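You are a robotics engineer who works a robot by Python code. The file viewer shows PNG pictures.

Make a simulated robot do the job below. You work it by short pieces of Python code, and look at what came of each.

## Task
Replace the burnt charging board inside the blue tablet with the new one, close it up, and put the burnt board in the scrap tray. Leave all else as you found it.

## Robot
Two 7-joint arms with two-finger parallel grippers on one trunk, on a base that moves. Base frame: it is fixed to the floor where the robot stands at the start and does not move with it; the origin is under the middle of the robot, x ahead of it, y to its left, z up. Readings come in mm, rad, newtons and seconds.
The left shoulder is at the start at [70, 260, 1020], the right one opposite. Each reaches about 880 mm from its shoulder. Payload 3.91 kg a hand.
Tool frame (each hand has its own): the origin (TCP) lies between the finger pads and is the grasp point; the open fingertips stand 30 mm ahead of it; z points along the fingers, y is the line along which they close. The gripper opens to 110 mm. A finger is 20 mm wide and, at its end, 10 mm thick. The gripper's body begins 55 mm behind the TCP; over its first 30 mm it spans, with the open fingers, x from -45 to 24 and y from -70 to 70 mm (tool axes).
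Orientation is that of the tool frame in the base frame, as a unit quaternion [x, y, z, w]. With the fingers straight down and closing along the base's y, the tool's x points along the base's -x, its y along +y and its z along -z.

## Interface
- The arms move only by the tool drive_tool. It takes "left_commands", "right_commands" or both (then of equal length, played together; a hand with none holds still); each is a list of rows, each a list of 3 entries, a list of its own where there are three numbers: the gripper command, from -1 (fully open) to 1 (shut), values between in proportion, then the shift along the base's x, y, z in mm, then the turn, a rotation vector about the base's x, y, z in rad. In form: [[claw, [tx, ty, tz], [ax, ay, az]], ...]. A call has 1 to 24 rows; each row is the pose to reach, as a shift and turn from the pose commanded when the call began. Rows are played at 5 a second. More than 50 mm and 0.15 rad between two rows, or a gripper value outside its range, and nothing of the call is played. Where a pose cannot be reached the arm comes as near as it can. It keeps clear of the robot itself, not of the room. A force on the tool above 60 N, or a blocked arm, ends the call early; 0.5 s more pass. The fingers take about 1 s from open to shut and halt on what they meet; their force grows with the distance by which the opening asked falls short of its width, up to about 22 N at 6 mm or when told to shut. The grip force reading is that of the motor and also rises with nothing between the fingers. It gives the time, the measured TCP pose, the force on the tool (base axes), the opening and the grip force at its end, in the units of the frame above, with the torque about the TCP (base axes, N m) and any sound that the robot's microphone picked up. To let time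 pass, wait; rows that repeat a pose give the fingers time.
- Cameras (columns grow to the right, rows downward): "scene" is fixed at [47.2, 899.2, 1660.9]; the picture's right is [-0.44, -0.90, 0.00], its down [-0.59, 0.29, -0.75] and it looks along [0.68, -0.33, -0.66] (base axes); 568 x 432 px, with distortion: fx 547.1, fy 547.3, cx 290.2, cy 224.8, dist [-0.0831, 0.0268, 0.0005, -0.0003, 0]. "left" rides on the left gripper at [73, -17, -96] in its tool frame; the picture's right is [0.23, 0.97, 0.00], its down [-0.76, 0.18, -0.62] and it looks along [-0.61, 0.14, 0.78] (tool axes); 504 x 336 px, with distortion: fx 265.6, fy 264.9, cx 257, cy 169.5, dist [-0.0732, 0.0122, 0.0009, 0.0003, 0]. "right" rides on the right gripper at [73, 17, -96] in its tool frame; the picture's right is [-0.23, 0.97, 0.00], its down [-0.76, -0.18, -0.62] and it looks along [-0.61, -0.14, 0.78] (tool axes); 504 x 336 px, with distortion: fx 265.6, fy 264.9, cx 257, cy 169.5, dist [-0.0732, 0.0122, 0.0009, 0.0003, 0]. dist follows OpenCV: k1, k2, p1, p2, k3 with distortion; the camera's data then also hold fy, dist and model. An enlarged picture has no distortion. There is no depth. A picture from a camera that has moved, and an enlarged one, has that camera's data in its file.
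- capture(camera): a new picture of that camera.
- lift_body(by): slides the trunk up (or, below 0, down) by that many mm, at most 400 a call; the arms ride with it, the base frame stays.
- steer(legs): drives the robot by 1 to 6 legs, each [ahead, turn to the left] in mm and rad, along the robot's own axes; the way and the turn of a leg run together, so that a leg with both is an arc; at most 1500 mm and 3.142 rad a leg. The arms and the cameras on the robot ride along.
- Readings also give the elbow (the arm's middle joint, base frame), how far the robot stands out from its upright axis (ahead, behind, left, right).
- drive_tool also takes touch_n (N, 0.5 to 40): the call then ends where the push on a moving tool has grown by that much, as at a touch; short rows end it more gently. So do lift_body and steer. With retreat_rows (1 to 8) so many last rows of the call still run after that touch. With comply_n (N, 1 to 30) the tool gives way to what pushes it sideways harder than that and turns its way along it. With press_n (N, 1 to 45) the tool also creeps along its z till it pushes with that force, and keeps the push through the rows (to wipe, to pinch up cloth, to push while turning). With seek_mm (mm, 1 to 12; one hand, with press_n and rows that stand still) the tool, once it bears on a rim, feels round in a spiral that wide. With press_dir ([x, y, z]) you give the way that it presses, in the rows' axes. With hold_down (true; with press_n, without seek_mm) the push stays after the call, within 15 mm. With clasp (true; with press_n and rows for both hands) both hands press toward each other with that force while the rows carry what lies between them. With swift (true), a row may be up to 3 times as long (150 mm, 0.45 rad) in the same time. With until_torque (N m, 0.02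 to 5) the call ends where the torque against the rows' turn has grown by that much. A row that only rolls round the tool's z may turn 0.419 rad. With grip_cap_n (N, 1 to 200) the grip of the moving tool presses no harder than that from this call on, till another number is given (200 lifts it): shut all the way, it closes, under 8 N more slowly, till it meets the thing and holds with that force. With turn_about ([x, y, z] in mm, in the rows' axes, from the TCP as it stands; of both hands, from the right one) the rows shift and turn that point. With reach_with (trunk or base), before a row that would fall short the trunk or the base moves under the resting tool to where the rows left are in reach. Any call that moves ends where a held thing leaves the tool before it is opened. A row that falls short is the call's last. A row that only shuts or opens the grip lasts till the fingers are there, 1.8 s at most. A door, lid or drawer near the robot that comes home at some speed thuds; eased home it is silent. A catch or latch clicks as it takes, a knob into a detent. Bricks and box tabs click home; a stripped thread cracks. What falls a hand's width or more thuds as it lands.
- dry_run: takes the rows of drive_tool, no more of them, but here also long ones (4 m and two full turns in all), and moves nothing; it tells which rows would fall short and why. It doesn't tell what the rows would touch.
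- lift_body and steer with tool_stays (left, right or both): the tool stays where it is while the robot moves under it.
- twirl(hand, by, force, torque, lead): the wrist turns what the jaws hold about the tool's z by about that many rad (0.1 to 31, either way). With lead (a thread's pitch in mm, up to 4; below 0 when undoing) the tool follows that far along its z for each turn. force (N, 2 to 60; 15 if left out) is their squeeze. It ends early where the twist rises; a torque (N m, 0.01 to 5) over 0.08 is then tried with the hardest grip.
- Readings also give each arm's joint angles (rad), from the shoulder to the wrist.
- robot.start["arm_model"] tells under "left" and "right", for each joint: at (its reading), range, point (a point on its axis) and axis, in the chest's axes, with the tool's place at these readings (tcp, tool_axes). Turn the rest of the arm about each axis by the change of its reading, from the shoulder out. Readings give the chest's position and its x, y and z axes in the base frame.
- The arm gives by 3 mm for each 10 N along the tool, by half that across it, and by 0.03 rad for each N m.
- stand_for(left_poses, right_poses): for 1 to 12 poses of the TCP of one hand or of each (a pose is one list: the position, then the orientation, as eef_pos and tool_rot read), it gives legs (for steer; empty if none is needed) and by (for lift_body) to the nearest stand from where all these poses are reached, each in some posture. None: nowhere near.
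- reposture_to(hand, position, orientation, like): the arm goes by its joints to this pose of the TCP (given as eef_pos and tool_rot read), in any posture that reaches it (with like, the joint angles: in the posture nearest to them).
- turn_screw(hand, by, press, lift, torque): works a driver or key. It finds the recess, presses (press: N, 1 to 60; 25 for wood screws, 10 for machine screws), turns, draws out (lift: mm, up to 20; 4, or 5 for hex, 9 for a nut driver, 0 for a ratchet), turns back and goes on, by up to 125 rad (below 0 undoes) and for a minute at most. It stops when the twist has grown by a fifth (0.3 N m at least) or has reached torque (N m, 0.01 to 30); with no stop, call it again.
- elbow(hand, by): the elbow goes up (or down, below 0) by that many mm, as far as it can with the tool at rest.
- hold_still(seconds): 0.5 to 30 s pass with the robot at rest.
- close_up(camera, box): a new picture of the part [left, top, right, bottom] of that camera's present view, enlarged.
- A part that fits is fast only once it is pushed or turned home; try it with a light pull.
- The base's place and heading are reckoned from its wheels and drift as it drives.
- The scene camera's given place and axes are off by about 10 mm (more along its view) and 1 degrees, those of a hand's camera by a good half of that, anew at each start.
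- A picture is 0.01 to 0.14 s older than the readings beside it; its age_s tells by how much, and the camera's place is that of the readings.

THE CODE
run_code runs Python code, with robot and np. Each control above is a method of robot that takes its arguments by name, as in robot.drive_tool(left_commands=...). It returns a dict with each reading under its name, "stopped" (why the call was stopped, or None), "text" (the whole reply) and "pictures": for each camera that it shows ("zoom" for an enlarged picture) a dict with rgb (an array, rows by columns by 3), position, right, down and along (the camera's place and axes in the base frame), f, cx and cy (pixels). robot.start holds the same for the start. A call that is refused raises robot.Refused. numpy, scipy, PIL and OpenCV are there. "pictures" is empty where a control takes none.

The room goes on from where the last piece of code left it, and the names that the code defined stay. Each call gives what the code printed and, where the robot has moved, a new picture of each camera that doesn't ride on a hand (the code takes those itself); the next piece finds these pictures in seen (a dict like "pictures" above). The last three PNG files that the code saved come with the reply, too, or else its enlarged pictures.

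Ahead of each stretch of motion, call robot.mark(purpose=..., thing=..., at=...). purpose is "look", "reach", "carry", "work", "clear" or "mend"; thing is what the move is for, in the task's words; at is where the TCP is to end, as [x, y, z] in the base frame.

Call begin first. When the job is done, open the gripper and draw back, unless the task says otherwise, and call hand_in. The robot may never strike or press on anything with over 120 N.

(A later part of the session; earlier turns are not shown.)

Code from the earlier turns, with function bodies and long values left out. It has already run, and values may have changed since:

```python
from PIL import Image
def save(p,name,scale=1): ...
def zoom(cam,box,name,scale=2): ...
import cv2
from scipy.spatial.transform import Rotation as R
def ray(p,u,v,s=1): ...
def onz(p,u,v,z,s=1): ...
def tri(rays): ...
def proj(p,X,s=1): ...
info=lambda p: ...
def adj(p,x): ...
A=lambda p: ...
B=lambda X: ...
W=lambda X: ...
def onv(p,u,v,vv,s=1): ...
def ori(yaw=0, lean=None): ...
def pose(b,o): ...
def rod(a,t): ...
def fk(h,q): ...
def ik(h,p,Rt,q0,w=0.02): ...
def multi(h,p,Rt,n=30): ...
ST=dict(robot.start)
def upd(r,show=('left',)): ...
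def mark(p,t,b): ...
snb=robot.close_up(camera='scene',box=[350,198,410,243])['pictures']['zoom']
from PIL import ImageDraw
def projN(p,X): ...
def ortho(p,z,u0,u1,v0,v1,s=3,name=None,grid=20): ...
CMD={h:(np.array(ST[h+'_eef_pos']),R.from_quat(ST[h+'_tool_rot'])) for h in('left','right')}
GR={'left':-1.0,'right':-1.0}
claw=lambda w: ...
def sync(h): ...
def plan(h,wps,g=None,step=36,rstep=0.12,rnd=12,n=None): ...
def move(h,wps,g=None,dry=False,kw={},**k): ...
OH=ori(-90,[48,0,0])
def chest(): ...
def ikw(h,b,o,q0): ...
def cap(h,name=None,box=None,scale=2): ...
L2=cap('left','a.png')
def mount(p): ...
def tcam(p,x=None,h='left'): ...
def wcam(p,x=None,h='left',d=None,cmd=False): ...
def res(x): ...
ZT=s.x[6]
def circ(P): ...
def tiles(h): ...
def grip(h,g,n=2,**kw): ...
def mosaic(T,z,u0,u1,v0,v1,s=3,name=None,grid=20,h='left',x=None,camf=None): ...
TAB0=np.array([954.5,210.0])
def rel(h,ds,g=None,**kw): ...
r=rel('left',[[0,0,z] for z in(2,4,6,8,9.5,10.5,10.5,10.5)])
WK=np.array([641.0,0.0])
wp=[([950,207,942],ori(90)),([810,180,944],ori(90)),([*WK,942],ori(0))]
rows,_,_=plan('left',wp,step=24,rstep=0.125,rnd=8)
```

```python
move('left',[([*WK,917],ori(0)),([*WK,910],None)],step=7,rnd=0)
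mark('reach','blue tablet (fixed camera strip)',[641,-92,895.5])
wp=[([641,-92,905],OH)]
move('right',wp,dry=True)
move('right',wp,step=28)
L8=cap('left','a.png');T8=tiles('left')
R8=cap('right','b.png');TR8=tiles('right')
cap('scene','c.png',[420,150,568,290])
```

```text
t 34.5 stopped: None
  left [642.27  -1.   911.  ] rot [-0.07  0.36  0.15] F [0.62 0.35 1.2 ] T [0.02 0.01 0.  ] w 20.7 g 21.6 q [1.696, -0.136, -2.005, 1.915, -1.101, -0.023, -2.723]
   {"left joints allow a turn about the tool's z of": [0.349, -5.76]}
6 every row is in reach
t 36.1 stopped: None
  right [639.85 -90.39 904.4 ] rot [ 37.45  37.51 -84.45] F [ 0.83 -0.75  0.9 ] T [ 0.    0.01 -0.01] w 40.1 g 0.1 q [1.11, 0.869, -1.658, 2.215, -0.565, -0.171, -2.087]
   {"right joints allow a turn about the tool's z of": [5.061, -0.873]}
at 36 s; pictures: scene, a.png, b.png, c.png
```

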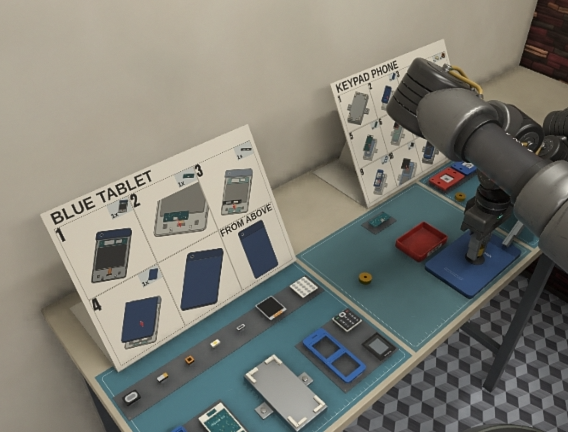

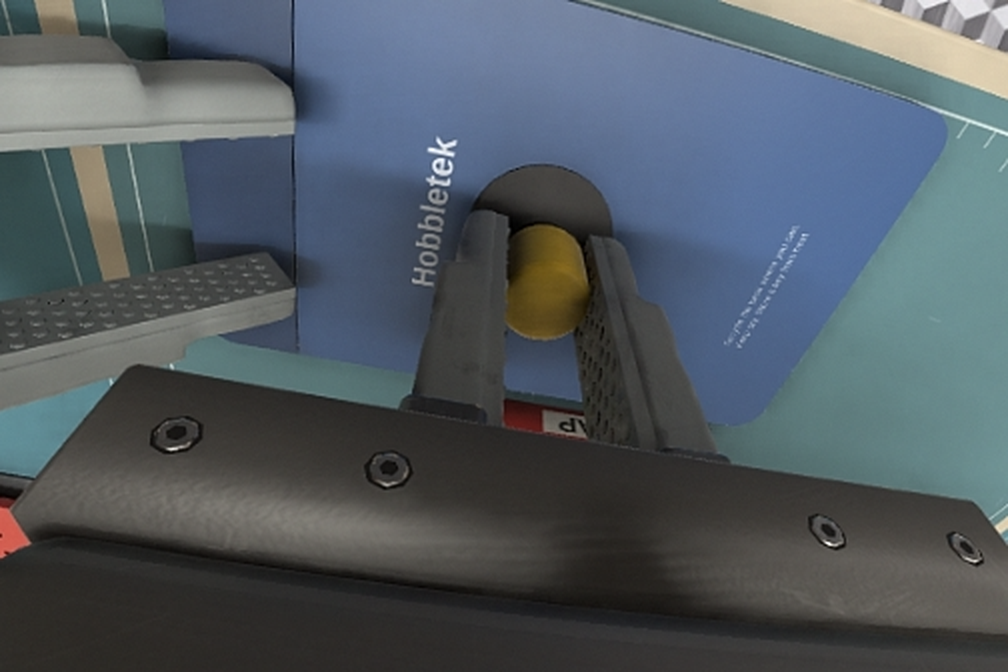

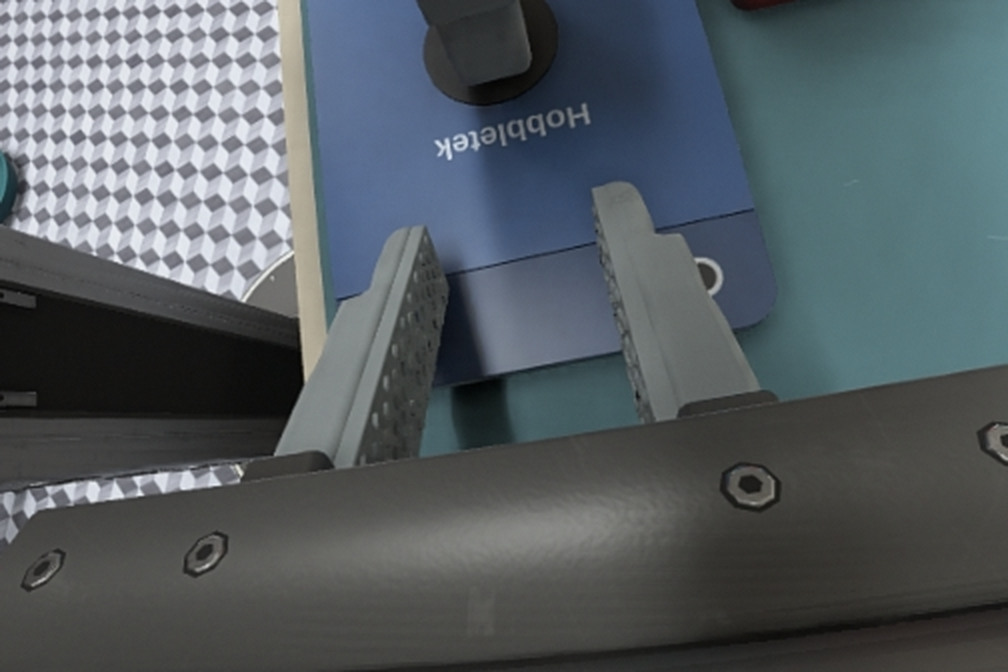

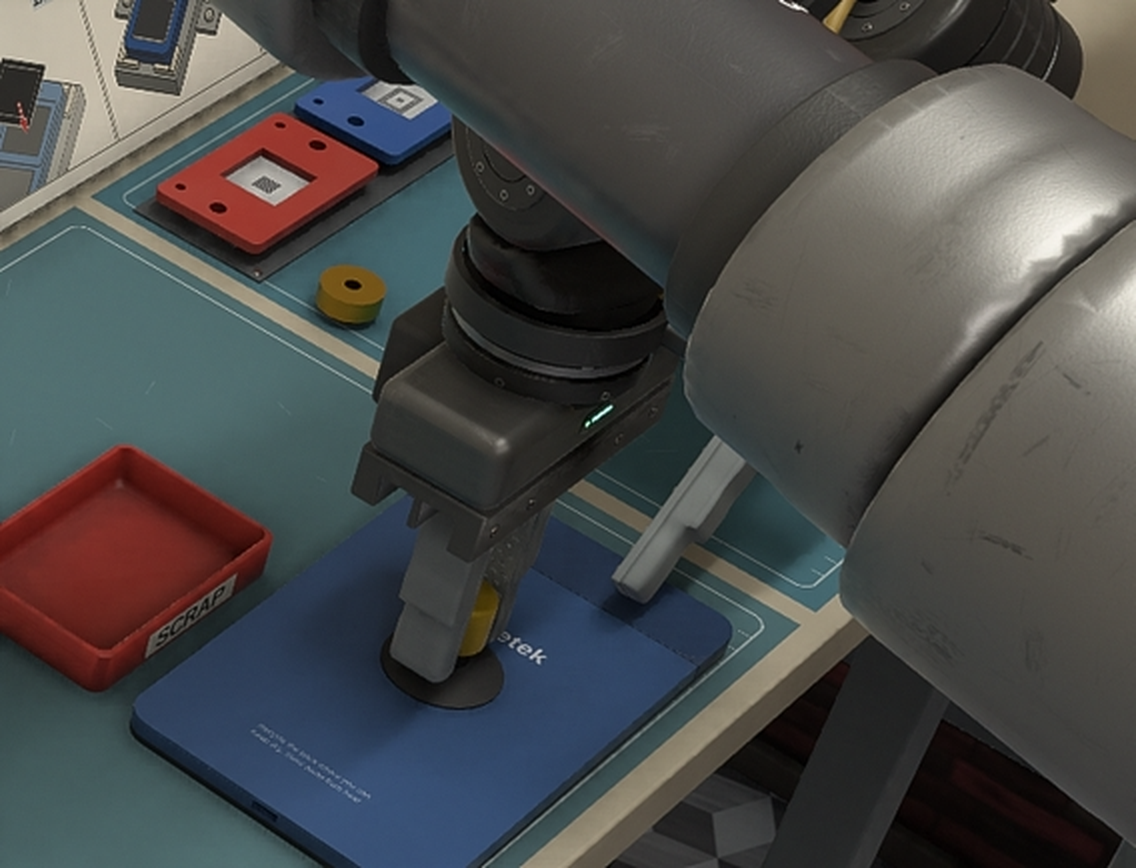

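```python
print('lower corner',onz(tcam(L8),265,252,33.3,2),'upper',onz(tcam(L8),294,287,18.4,2),'seam',onz(tcam(L8),296,230,42.3,2),'edge',onz(tcam(L8),193,230,42.3,2))
print(B(onz(R8,448,280,877,2)),B(onz(R8,500,264,868,2)))
_=mosaic(T8,868.3,560,740,-120,120,4,'a.png')
SC8=cap('scene','b.png',[425,240,505,300])
```

```text
lower corner [-17.57 -74.16  33.3 ] upper [-16.55 -61.21  18.4 ] seam [-14.  -68.5  42.3] edge [-20.79 -98.64  42.3 ]
[619.39 -66.65 877.  ] [634.02 -62.04 868.  ]
at 36 s; pictures: a.png, b.png
```

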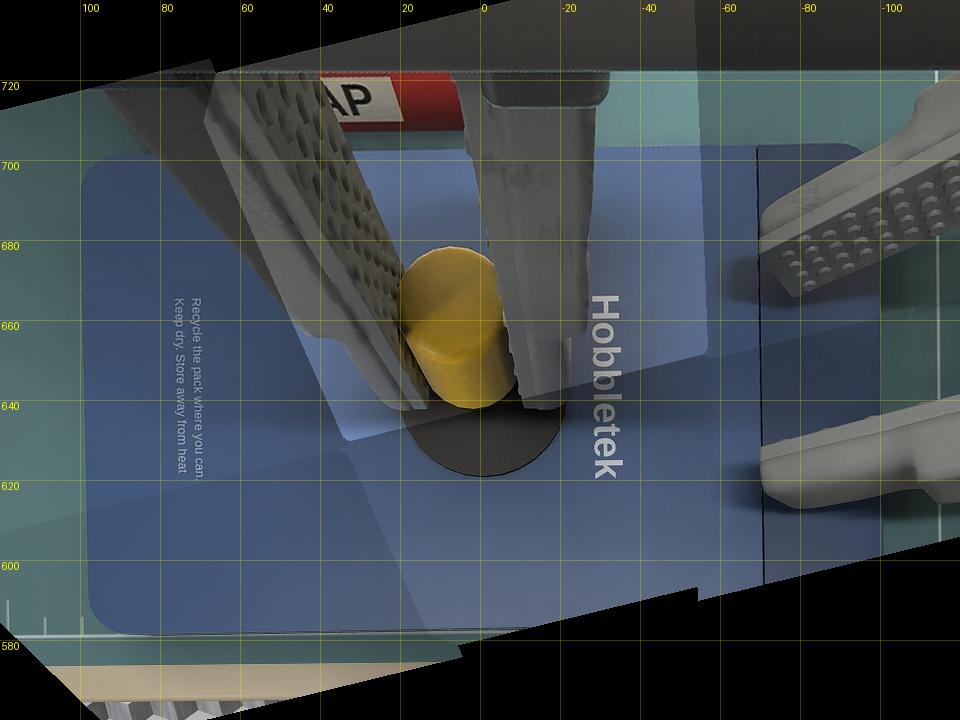

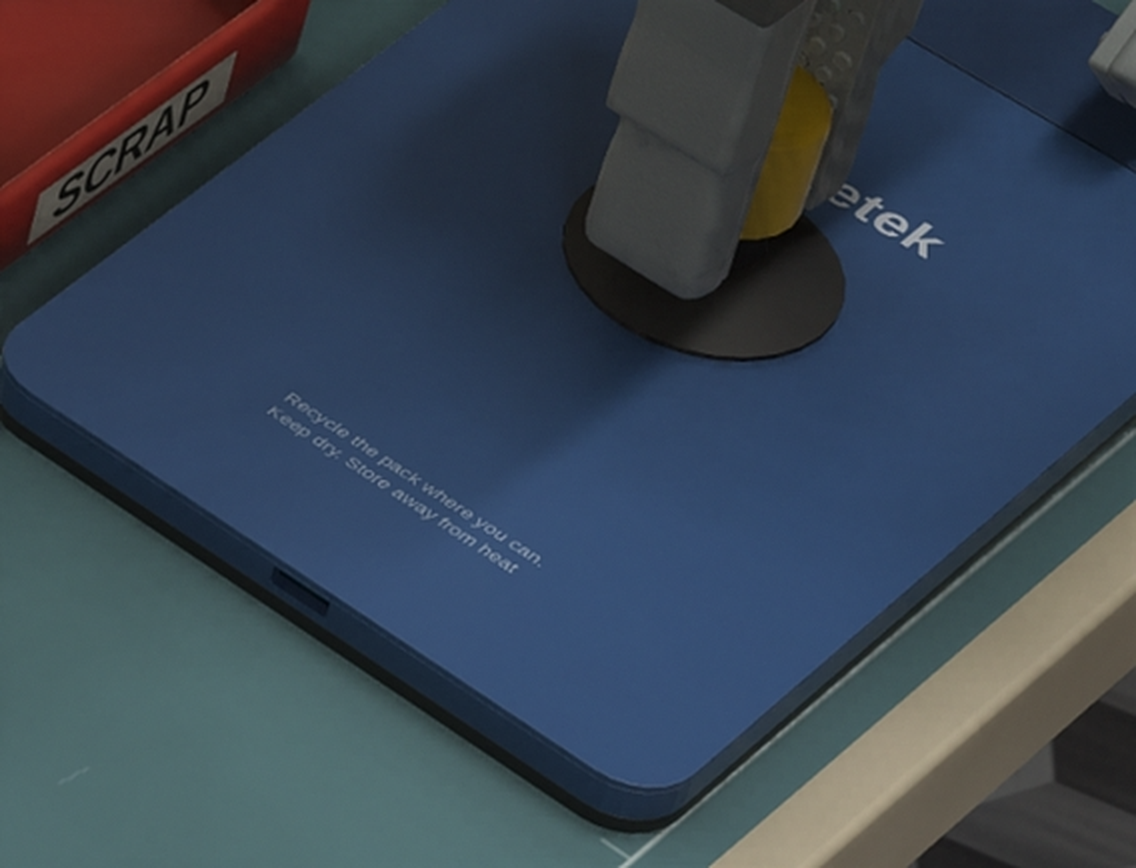

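```python
mark('work','blue tablet (hold it down)',[642.5,-95,895.5])
move('right',[([642.5,-95.3,899],OH),([642.5,-95.3,891],OH)],step=3,rnd=1,kw=dict(touch_n=3))
r=rel('right',[[0,v,0] for v in(0.3,0.6,0.9,1.2,1.5,1.5)],press_n=30,press_dir=[0,0,-1],hold_down=True)
print(B(r['left_ft_force']))
L9=cap('left','a.png');T9=tiles('left');R9=cap('right','b.png');TR9=tiles('right')
```

```text
t 37.9 stopped: stopped in row 6 (right hand): the force on the tool changed by as much as was asked; the commanded pose now lies on the row's line, as far along as the tool got
  right [642.42 -94.54 898.7 ] rot [ 37.42  37.47 -84.39] F [ 0.23 -0.27 -0.1 ] T [0.02 0.02 0.01] w 40.1 g 0.1 q [1.1, 0.874, -1.656, 2.199, -0.559, -0.161, -2.11]
   {"right joints allow a turn about the tool's z of": [5.061, -0.873], 'stopped in row 6 (right hand)': "the force on the tool changed by as much as was asked; the commanded pose now lies on the row's line, as far along as the tool got"}
t 39.2 stopped: None
  right [642.69 -90.98 897.2 ] rot [ 38.68  38.56 -83.83] F [ 0.24 -1.   28.7 ] T [0.4  0.06 0.  ] w 40.1 g 0.0 q [1.079, 0.878, -1.651, 2.183, -0.532, -0.14, -2.138]
   {'right_still pressing with': 30, "right joints allow a turn about the tool's z of": [5.061, -0.873]}
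[ 3.53  0.36 -3.8 ]
at 39 s; pictures: scene, a.png, b.png
```

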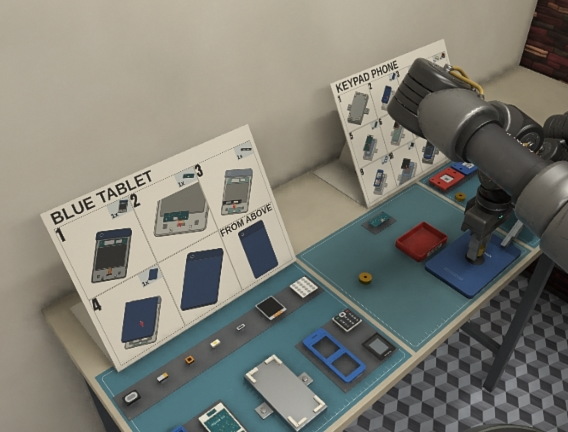

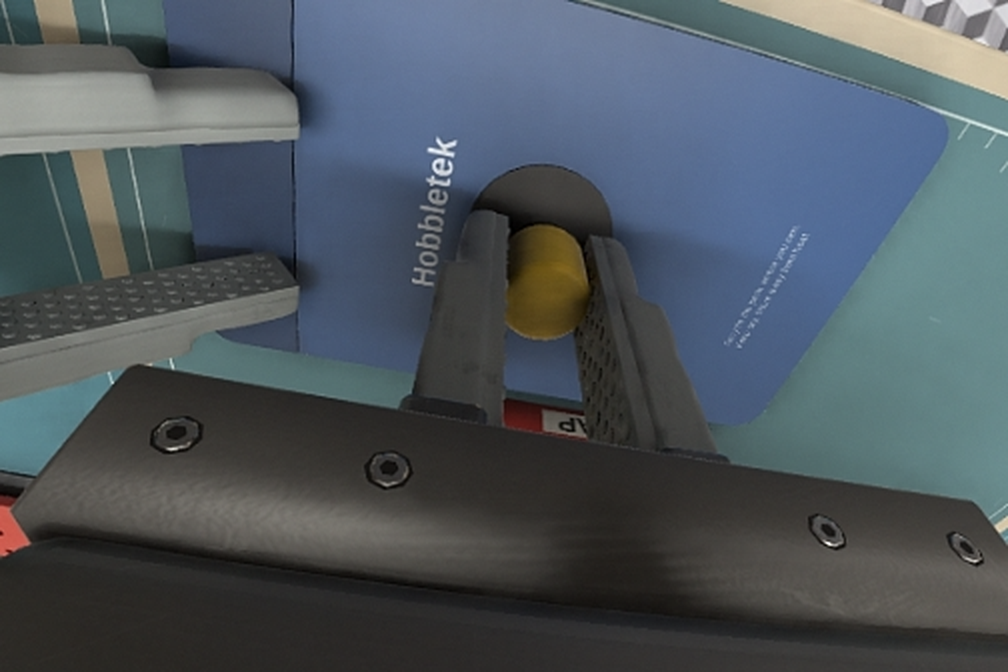

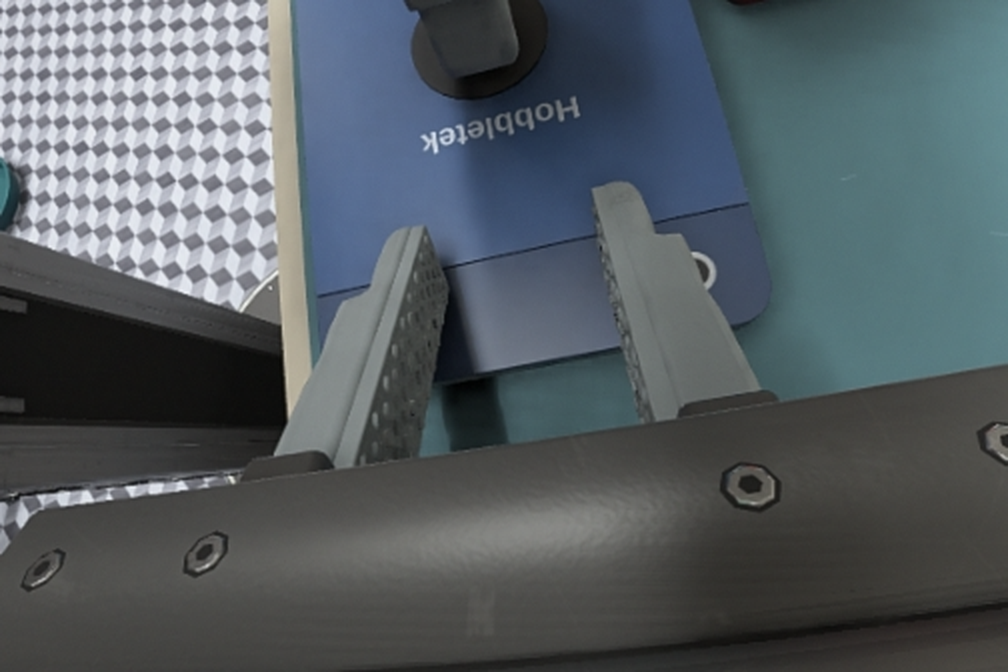

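```python
mark('work','tablet cover (pull it off)',[*WK,916])
print(B(ST['left_eef_pos']))
r=rel('left',[[0.1*z,0,z] for z in(0.7,1.4,2.1,2.8,3.5,4.2)])
print(B(r['right_ft_force']))
L10=cap('left','a.png');R10=cap('right','b.png');cap('scene','c.png',[425,240,505,300])
```

```text
[641.95  -1.01 910.8 ]
t 40.5 stopped: None
  left [640.6   -0.63 914.9 ] rot [0.08 0.57 0.15] F [-0.04  0.22  0.  ] T [-0.01 -0.05  0.01] w 20.7 g 22.2 q [1.703, -0.133, -2.0, 1.918, -1.103, -0.012, -2.721]
   {'right_still pressing with': 30, "left joints allow a turn about the tool's z of": [0.349, -5.76], 'heard': 'pop'}
[ 0.14  0.48 29.2 ]
at 41 s; pictures: scene, a.png, b.png, c.png
```

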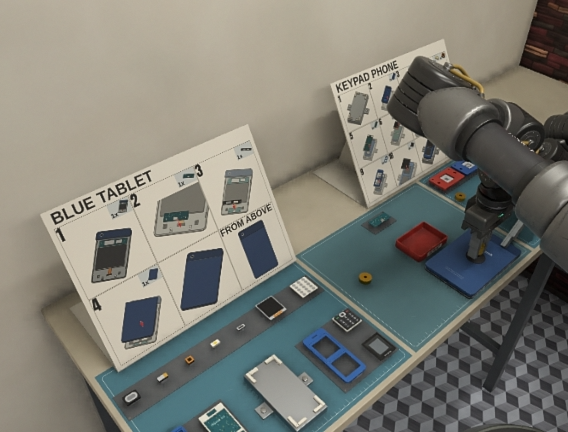

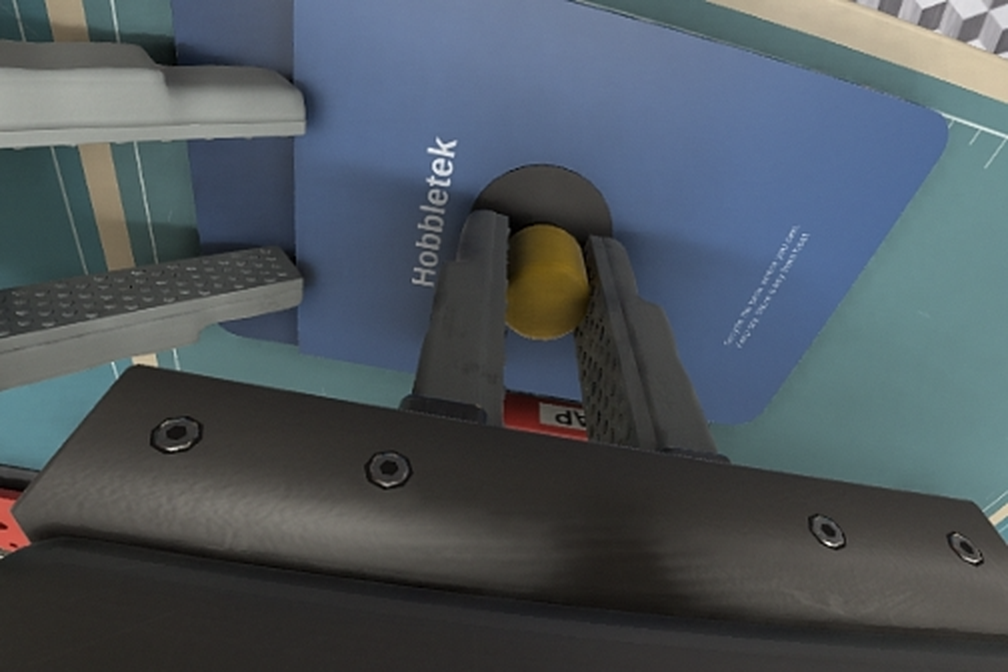

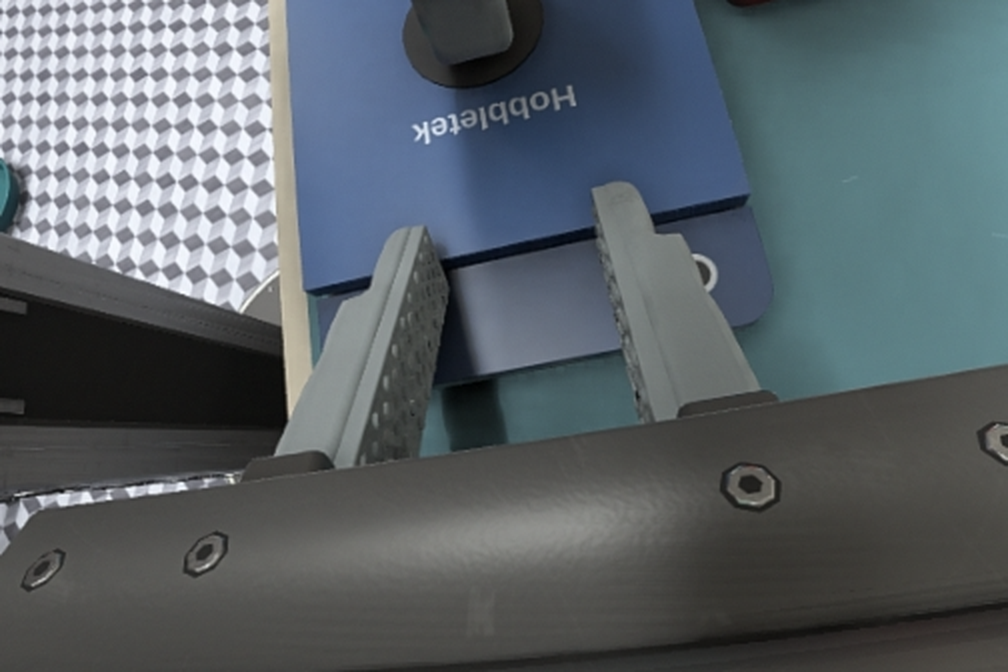

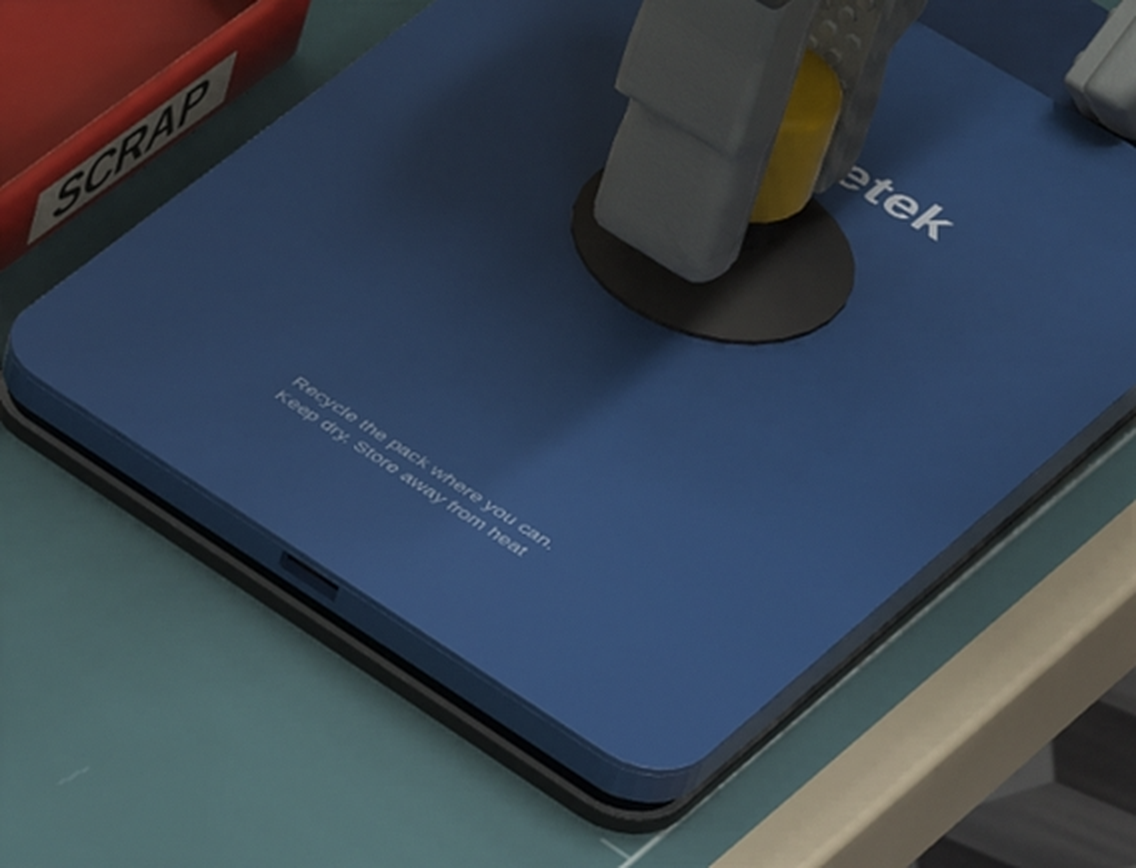

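```python
print('plate edge',B(onz(wcam(L2),828,192,ZT+1,2)),B(onz(wcam(L2),698,410,ZT+1,2)),'tape',B(onz(wcam(L2),550,411,ZT,2)))
T10=tiles('left');TR10=tiles('right');COV10=(B(CMD['left'][0]),CMD['left'][1])
PK=np.array([641.0,187.0])
mark('carry','tablet cover',[*PK,906])
move('left',[([641.4,15,929],ori(0)),([641,45,938],None),([641,165,936],None),([*PK,916],None)],step=14,rnd=2.5)
L11=cap('left','a.png');T11=tiles('left');R11=cap('right','b.png');TR11=tiles('right');cap('scene','c.png',[385,215,535,345])
```

```text
plate edge [597.22 296.19 859.14] [725.74 299.42 859.14] tape [746.53 221.54 858.14]
t 45.3 stopped: None
  left [641.69 186.26 915.6 ] rot [0.08 0.57 0.15] F [-0.37 -0.21 -0.6 ] T [-0.02  0.02 -0.03] w 20.7 g 22.3 q [1.735, 0.363, -2.119, 2.258, -1.089, -0.168, -2.929]
   {'right_still pressing with': 30, "left joints allow a turn about the tool's z of": [0.0, -5.934]}
at 45 s; pictures: scene, a.png, b.png, c.png
```

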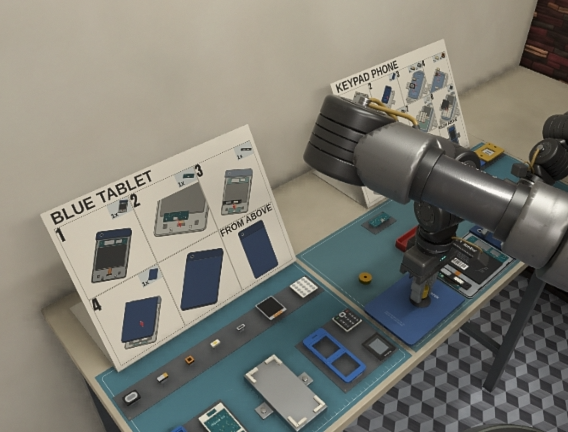

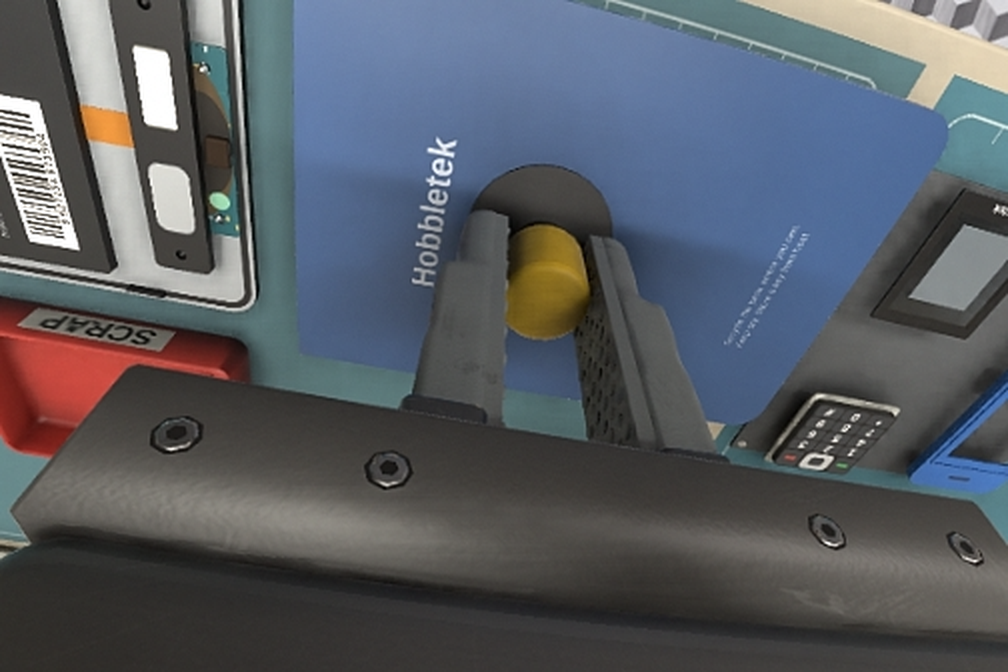

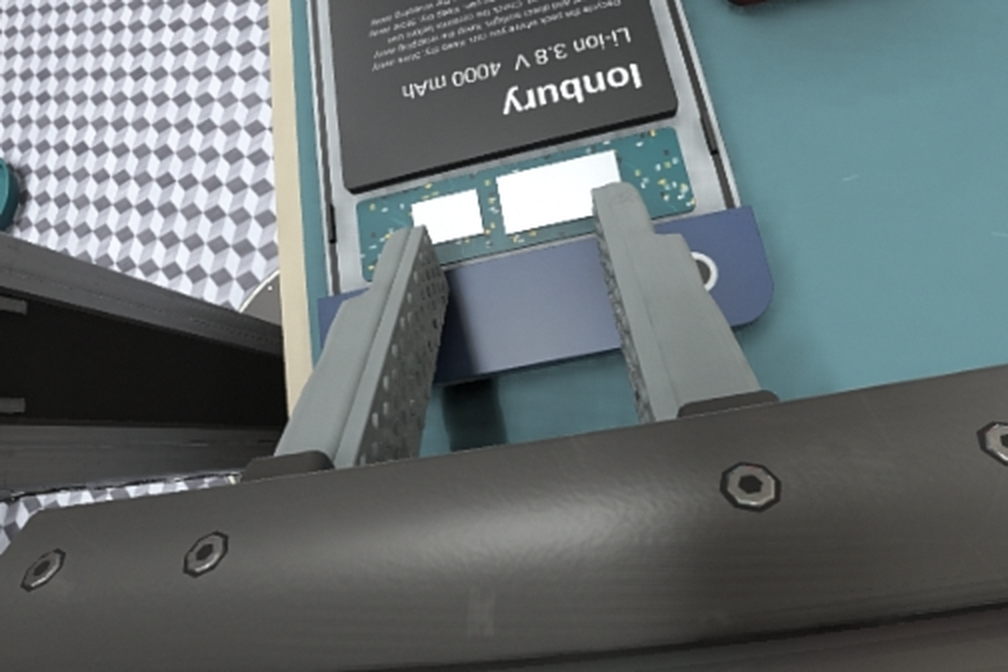

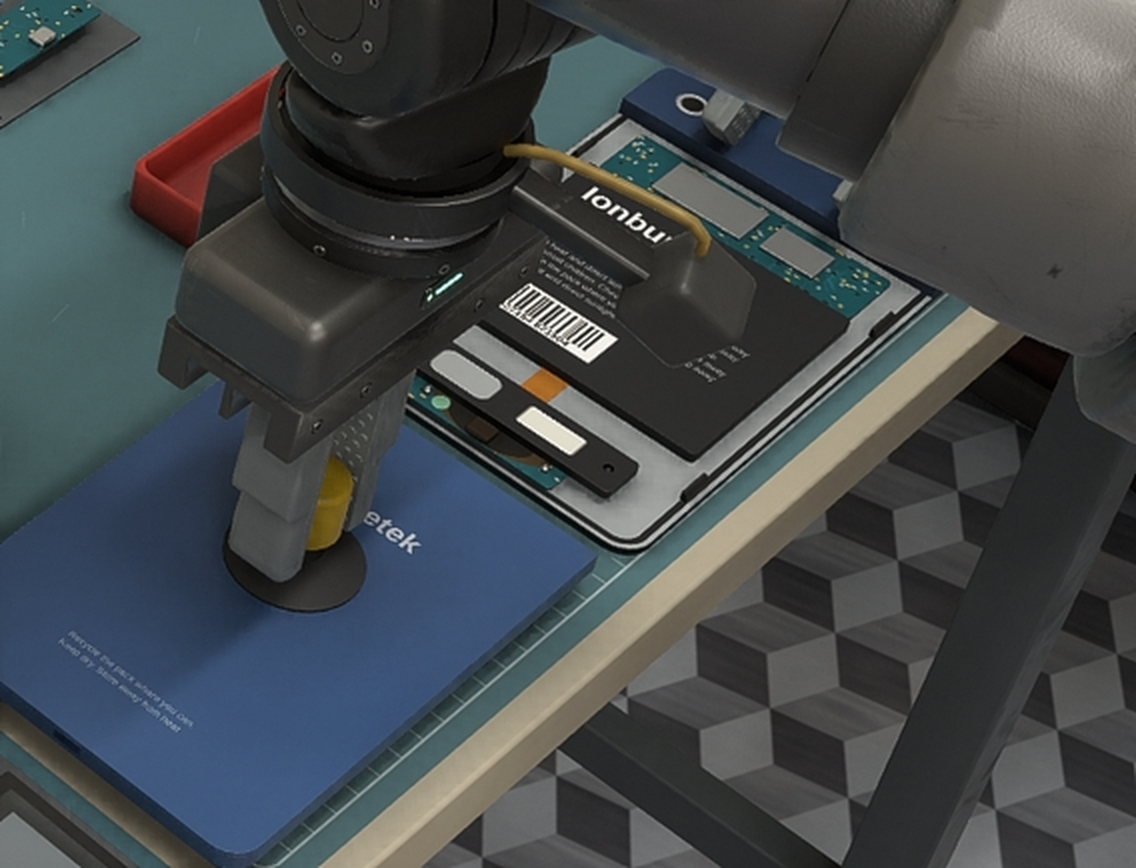

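```python
print(B(onz(wcam(L11),181,256,866,2)),B(onz(wcam(L11),144,4,866,2)))
move('left',[([*PK,909.5],None),([*PK,903.5],None)],step=2.2,rnd=0,kw=dict(touch_n=2))
PKZ=B(ST['left_eef_pos'])[2]; CMD['left']=(W([*PK,PKZ]),ori(0))
T12=tiles('left')
mark('clear','suction cup on the cover',[*PK,938])
grip('left',claw(32),1)
T12b=tiles('left')
mark('reach','speaker bar',[642,75,893])
move('left',[([*PK,940],ori(0)),([641,140,940],None),([642,75,912],None)],step=22,rnd=4)
L13=cap('left','a.png');T13=tiles('left');l13=cap('left','b.png',[180,45,360,165]);cap('scene','c.png',[425,240,505,305])
```

```text
[677.12  78.99 866.  ] [605.7   77.91 866.  ]
t 47.3 stopped: stopped in row 7 (left hand): the force on the tool changed by as much as was asked; the commanded pose now lies on the row's line, as far along as the tool got
  left [642.8  185.75 907.1 ] rot [0.18 0.44 0.15] F [ 0.1  -0.03 -0.8 ] T [-0.01 -0.05  0.01] w 20.7 g 21.8 q [1.712, 0.358, -2.124, 2.239, -1.086, -0.185, -2.941]
   {'right_still pressing with': 30, "left joints allow a turn about the tool's z of": [0.0, -5.934], 'stopped in row 7 (left hand)': "the force on the tool changed by as much as was asked; the commanded pose now lies on the row's line, as far along as the tool got"}
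t 48.2 stopped: None
  left [642.46 186.05 907.1 ] rot [0.03 0.23 0.15] F [-0.03 -0.1   0.3 ] T [0.03 0.03 0.01] w 32.2 g 0.0 q [1.712, 0.358, -2.124, 2.243, -1.086, -0.19, -2.941]
   {'left_mean force': [-0.22, -0.2, 0.2], 'right_mean force': [0.02, -0.38, 29.16], 'right_still pressing with': 30, "left joints allow a turn about the tool's z of": [0.0, -5.934]}
t 50.4 stopped: None
  left [641.81  73.41 912.5 ] rot [0.14 0.21 0.15] F [-1.04 -0.75 -0.2 ] T [-0.01 -0.03  0.01] w 32.2 g 0.0 q [1.698, 0.051, -2.039, 2.084, -1.105, -0.099, -2.761]
   {'right_still pressing with': 30, "left joints allow a turn about the tool's z of": [0.175, -5.76]}
at 50 s; pictures: scene, a.png, b.png, c.png
```

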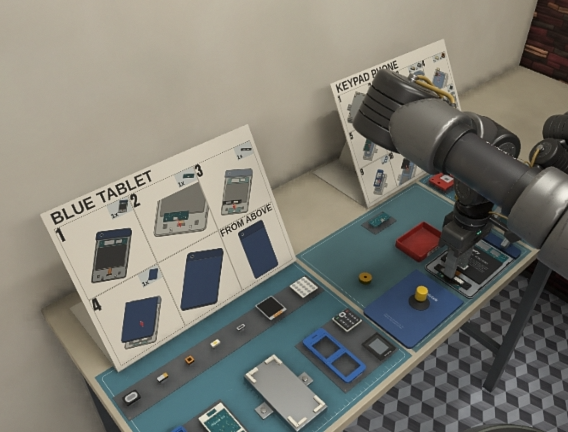

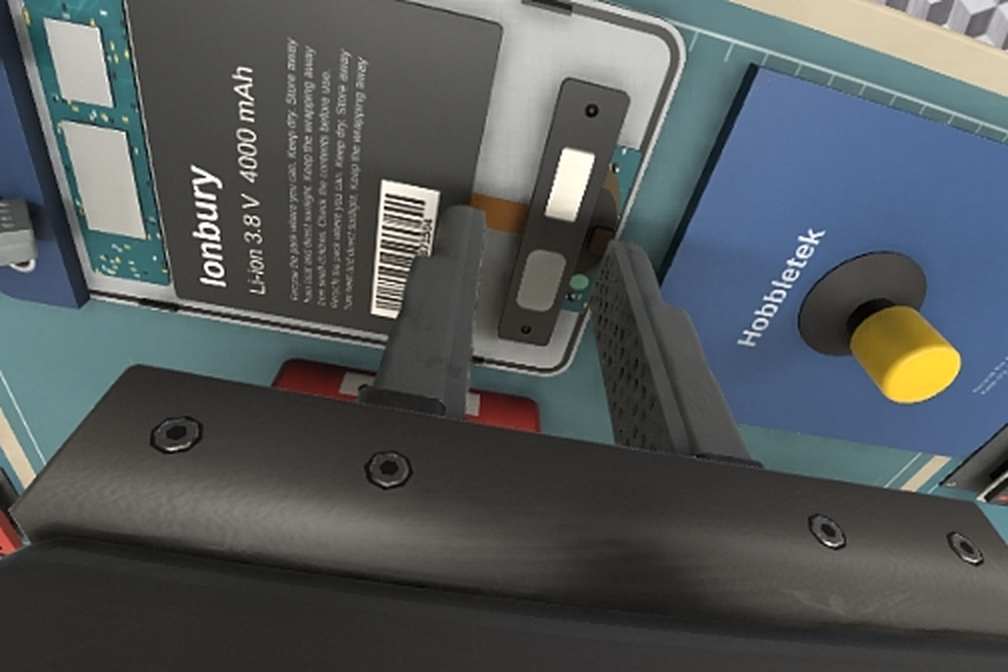

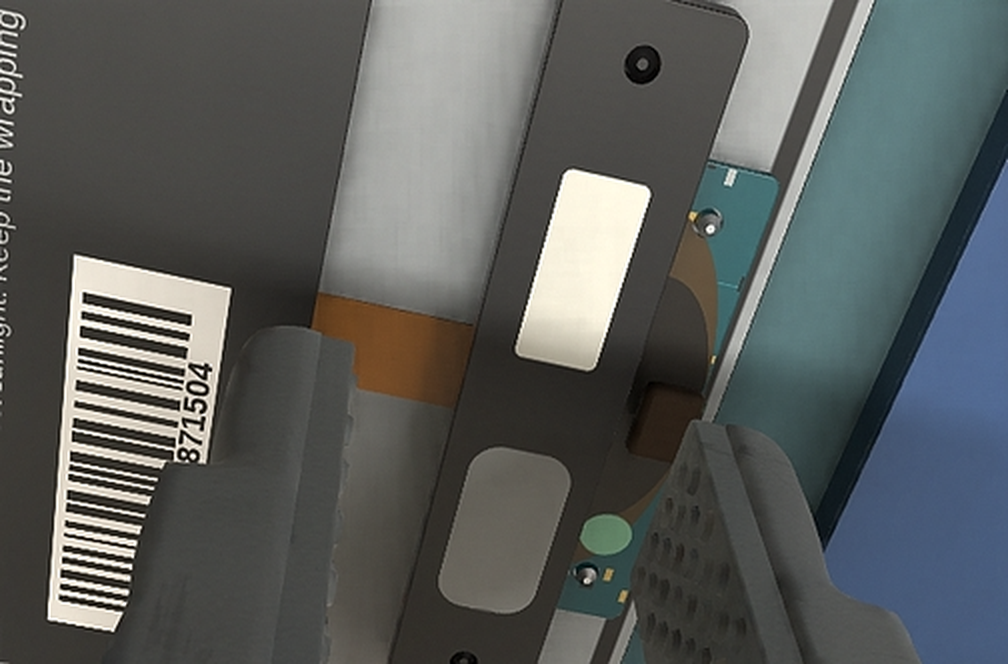

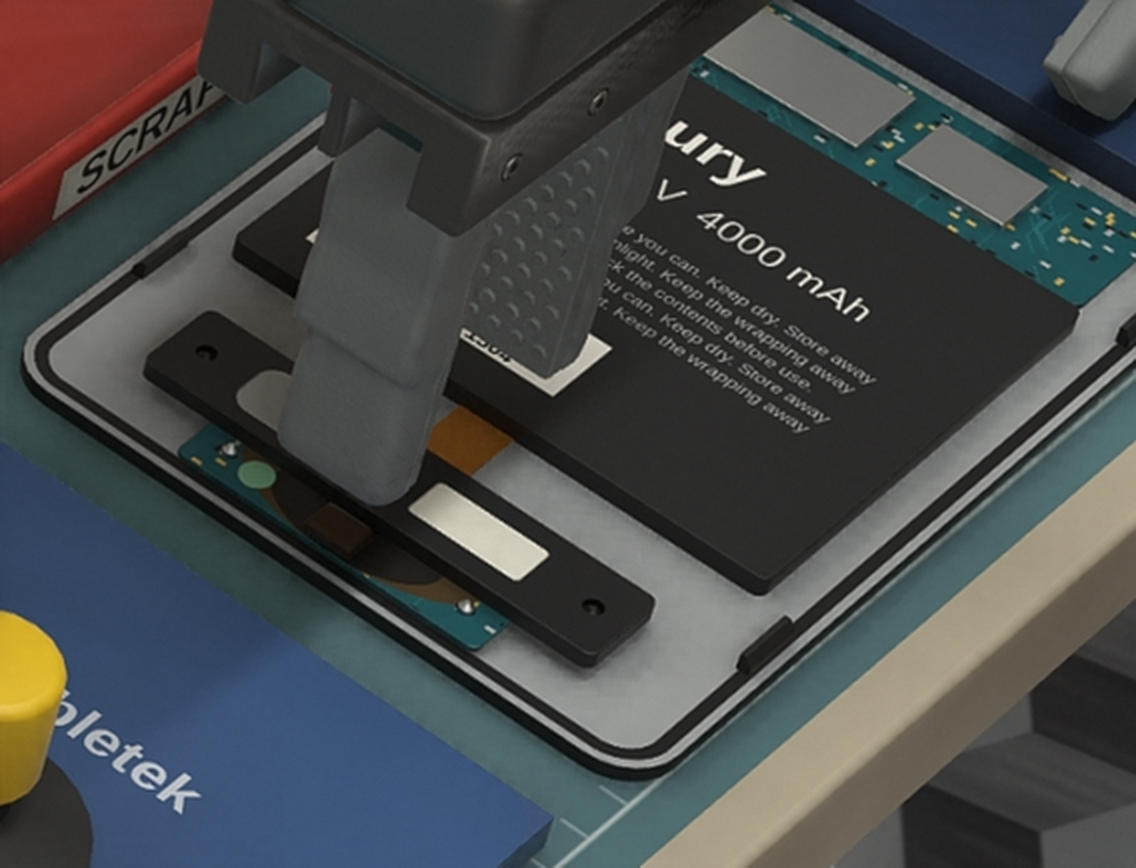

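```python
def fine(h,x0,y0,nx,ny,w=84,hh=56,ov=6): return [cap(h,None,[x0+i*(w-ov),y0+j*(hh-ov),x0+i*(w-ov)+w,y0+j*(hh-ov)+hh]) for j in range(ny) for i in range(nx)]
F13=fine('left',205,0,2,4)
a=mosaic(F13,864,578,706,48,108,8,'a.png',10); b=mosaic(T11,864,578,706,48,108,8,'b.png',10)
Image.fromarray(np.hstack([np.array(Image.open('a.png')),np.array(Image.open('b.png'))])).save('a.png')
cap('scene','b.png',[428,268,478,302]); save(snb,'c.png',2)
```

```text
at 50 s; pictures: a.png, b.png, c.png
```

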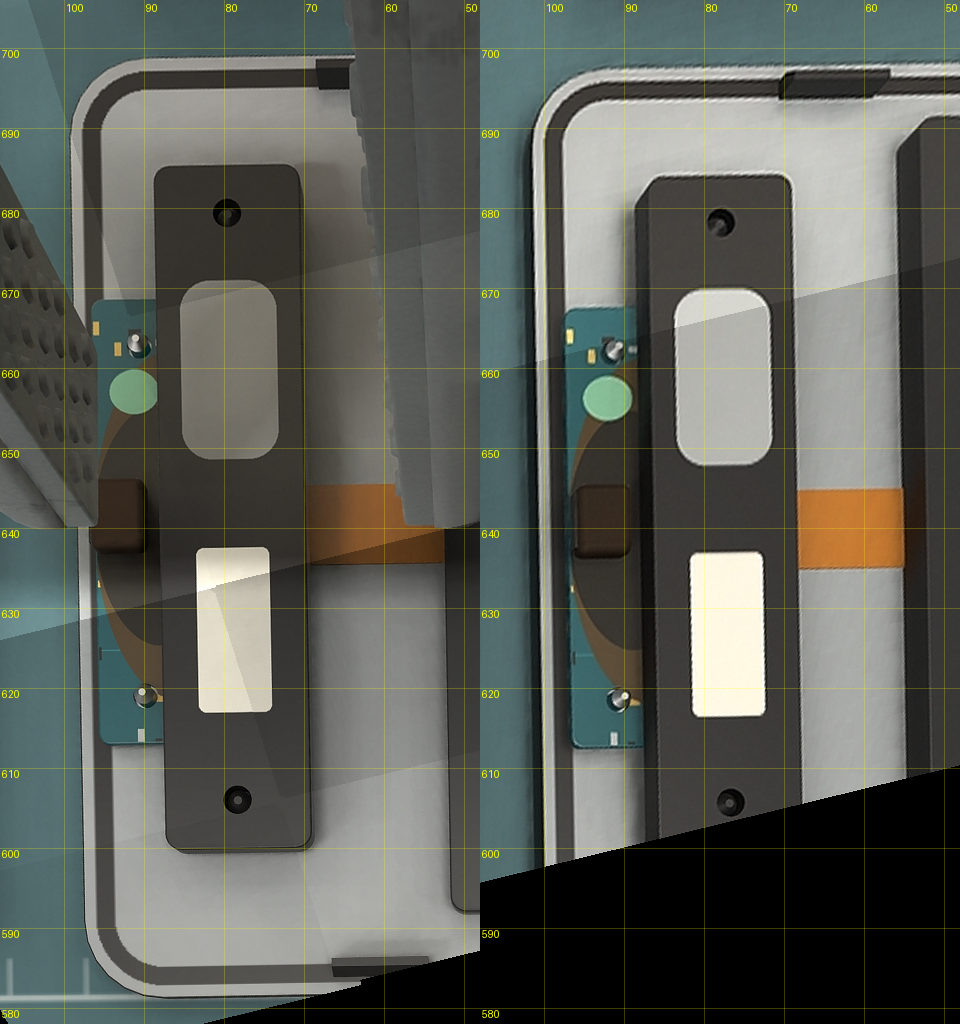

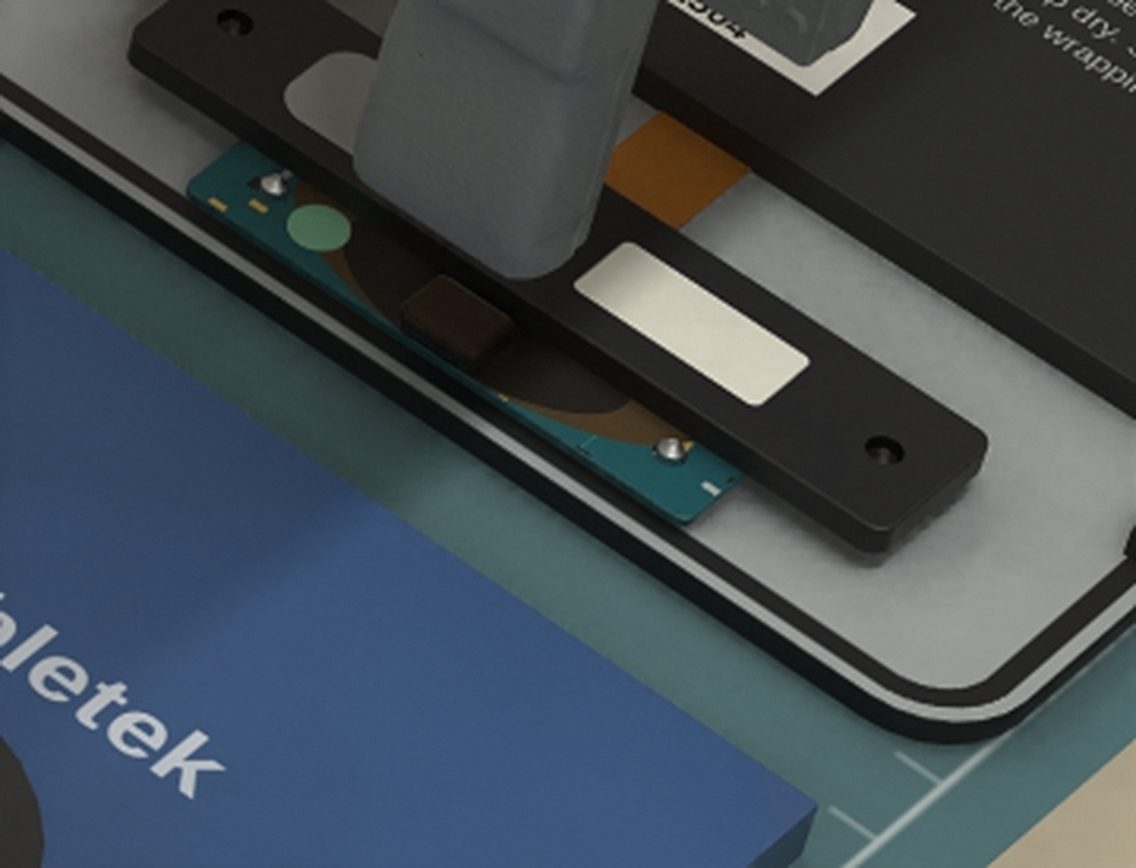

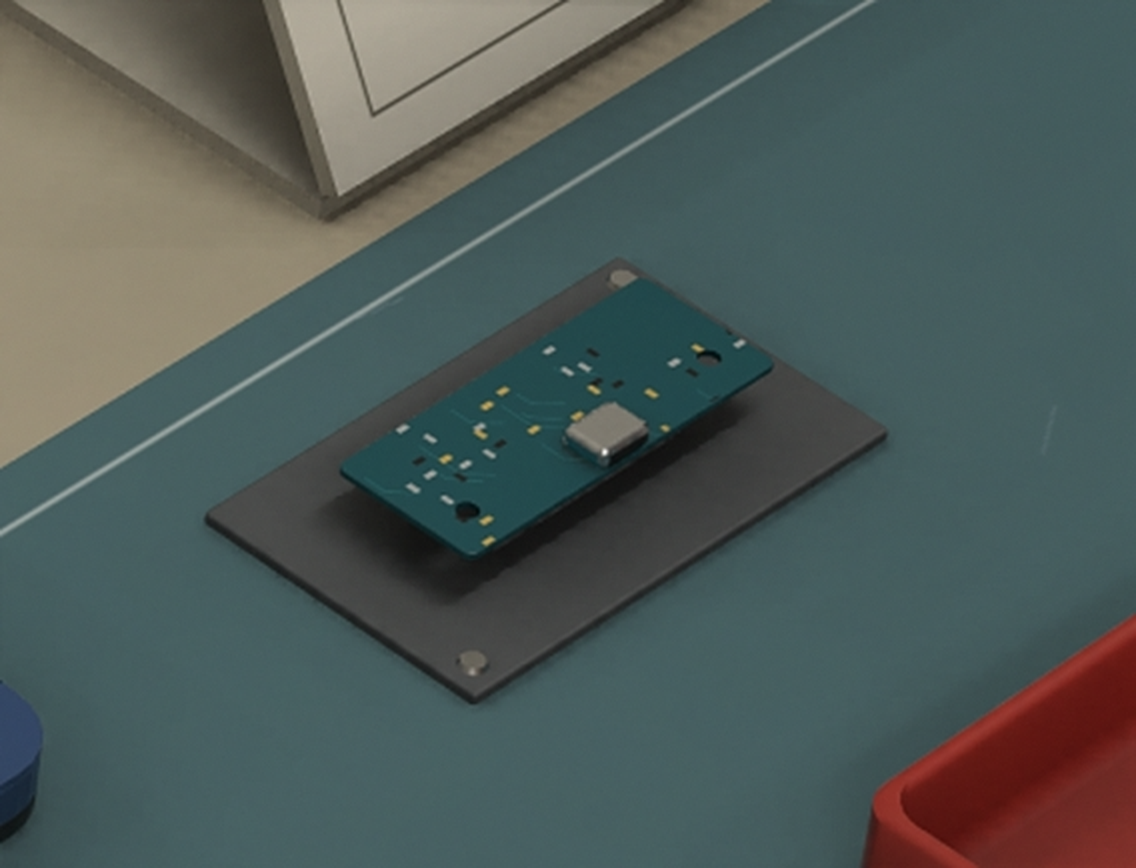

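```python
move('left',[([642,80,901],ori(90.85))],g=claw(92),rstep=0.135)
L14=cap('left','a.png');T14=tiles('left');F14=fine('left',170,90,3,2)
def tmos(T,z,x0,x1,y0,y1,s=8,name=None,grid=10,h='left'):
    # tool-frame map: columns = tool y rising, rows = tool x falling
    Xx,Yy=np.meshgrid(x1-np.arange(int((x1-x0)*s))/s,y0+np.arange(int((y1-y0)*s))/s,indexing='ij')
    X=np.stack([Xx,Yy,np.full_like(Xx,z)],-1);out=np.zeros(Xx.shape+(3,),np.uint8);best=np.zeros(Xx.shape)
    for p in T:
        a,b=projN(tcam(p,None,h),X);H,Wd=p['rgb'].shape[:2];m=np.minimum(np.minimum(a,Wd-1-a),np.minimum(b,H-1-b))
        im=cv2.remap(p['rgb'],a.astype('f4'),b.astype('f4'),cv2.INTER_CUBIC);k=m>best;out[k]=im[k];best[k]=m[k]
    I=Image.fromarray(out);D=ImageDraw.Draw(I,'RGBA')
    for x in np.arange(np.ceil(x0/grid)*grid,x1,grid): D.line([(0,(x1-x)*s),(I.width,(x1-x)*s)],fill=(255,255,0,60));D.text((2,(x1-x)*s),f'{x:.0f}',fill=(255,255,0,255))
    for y in np.arange(np.ceil(y0/grid)*grid,y1,grid): D.line([((y-y0)*s,0),((y-y0)*s,I.height)],fill=(255,255,0,60));D.text(((y-y0)*s+2,2),f'{y:.0f}',fill=(255,255,0,255))
    if name: I.save(name)
    return out,np.array(I)
_=tmos(F14,B(ST['left_eef_pos'])[2]-866.2,-25,25,-62,62,10,'b.png')
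cap('scene','c.png',[420,250,490,305])
```

```text
t 53.7 stopped: None
  left [641.85  79.42 900.8 ] rot [-0.22  0.29 90.95] F [-0.64 -0.44 -0.3 ] T [-0.01 -0.01 -0.01] w 92.4 g 0.1 q [1.611, 0.096, -1.97, 2.072, -1.197, -0.15, -1.215]
   {'right_still pressing with': 30, "left joints allow a turn about the tool's z of": [1.745, -4.189]}
at 54 s; pictures: scene, a.png, b.png, c.png
```

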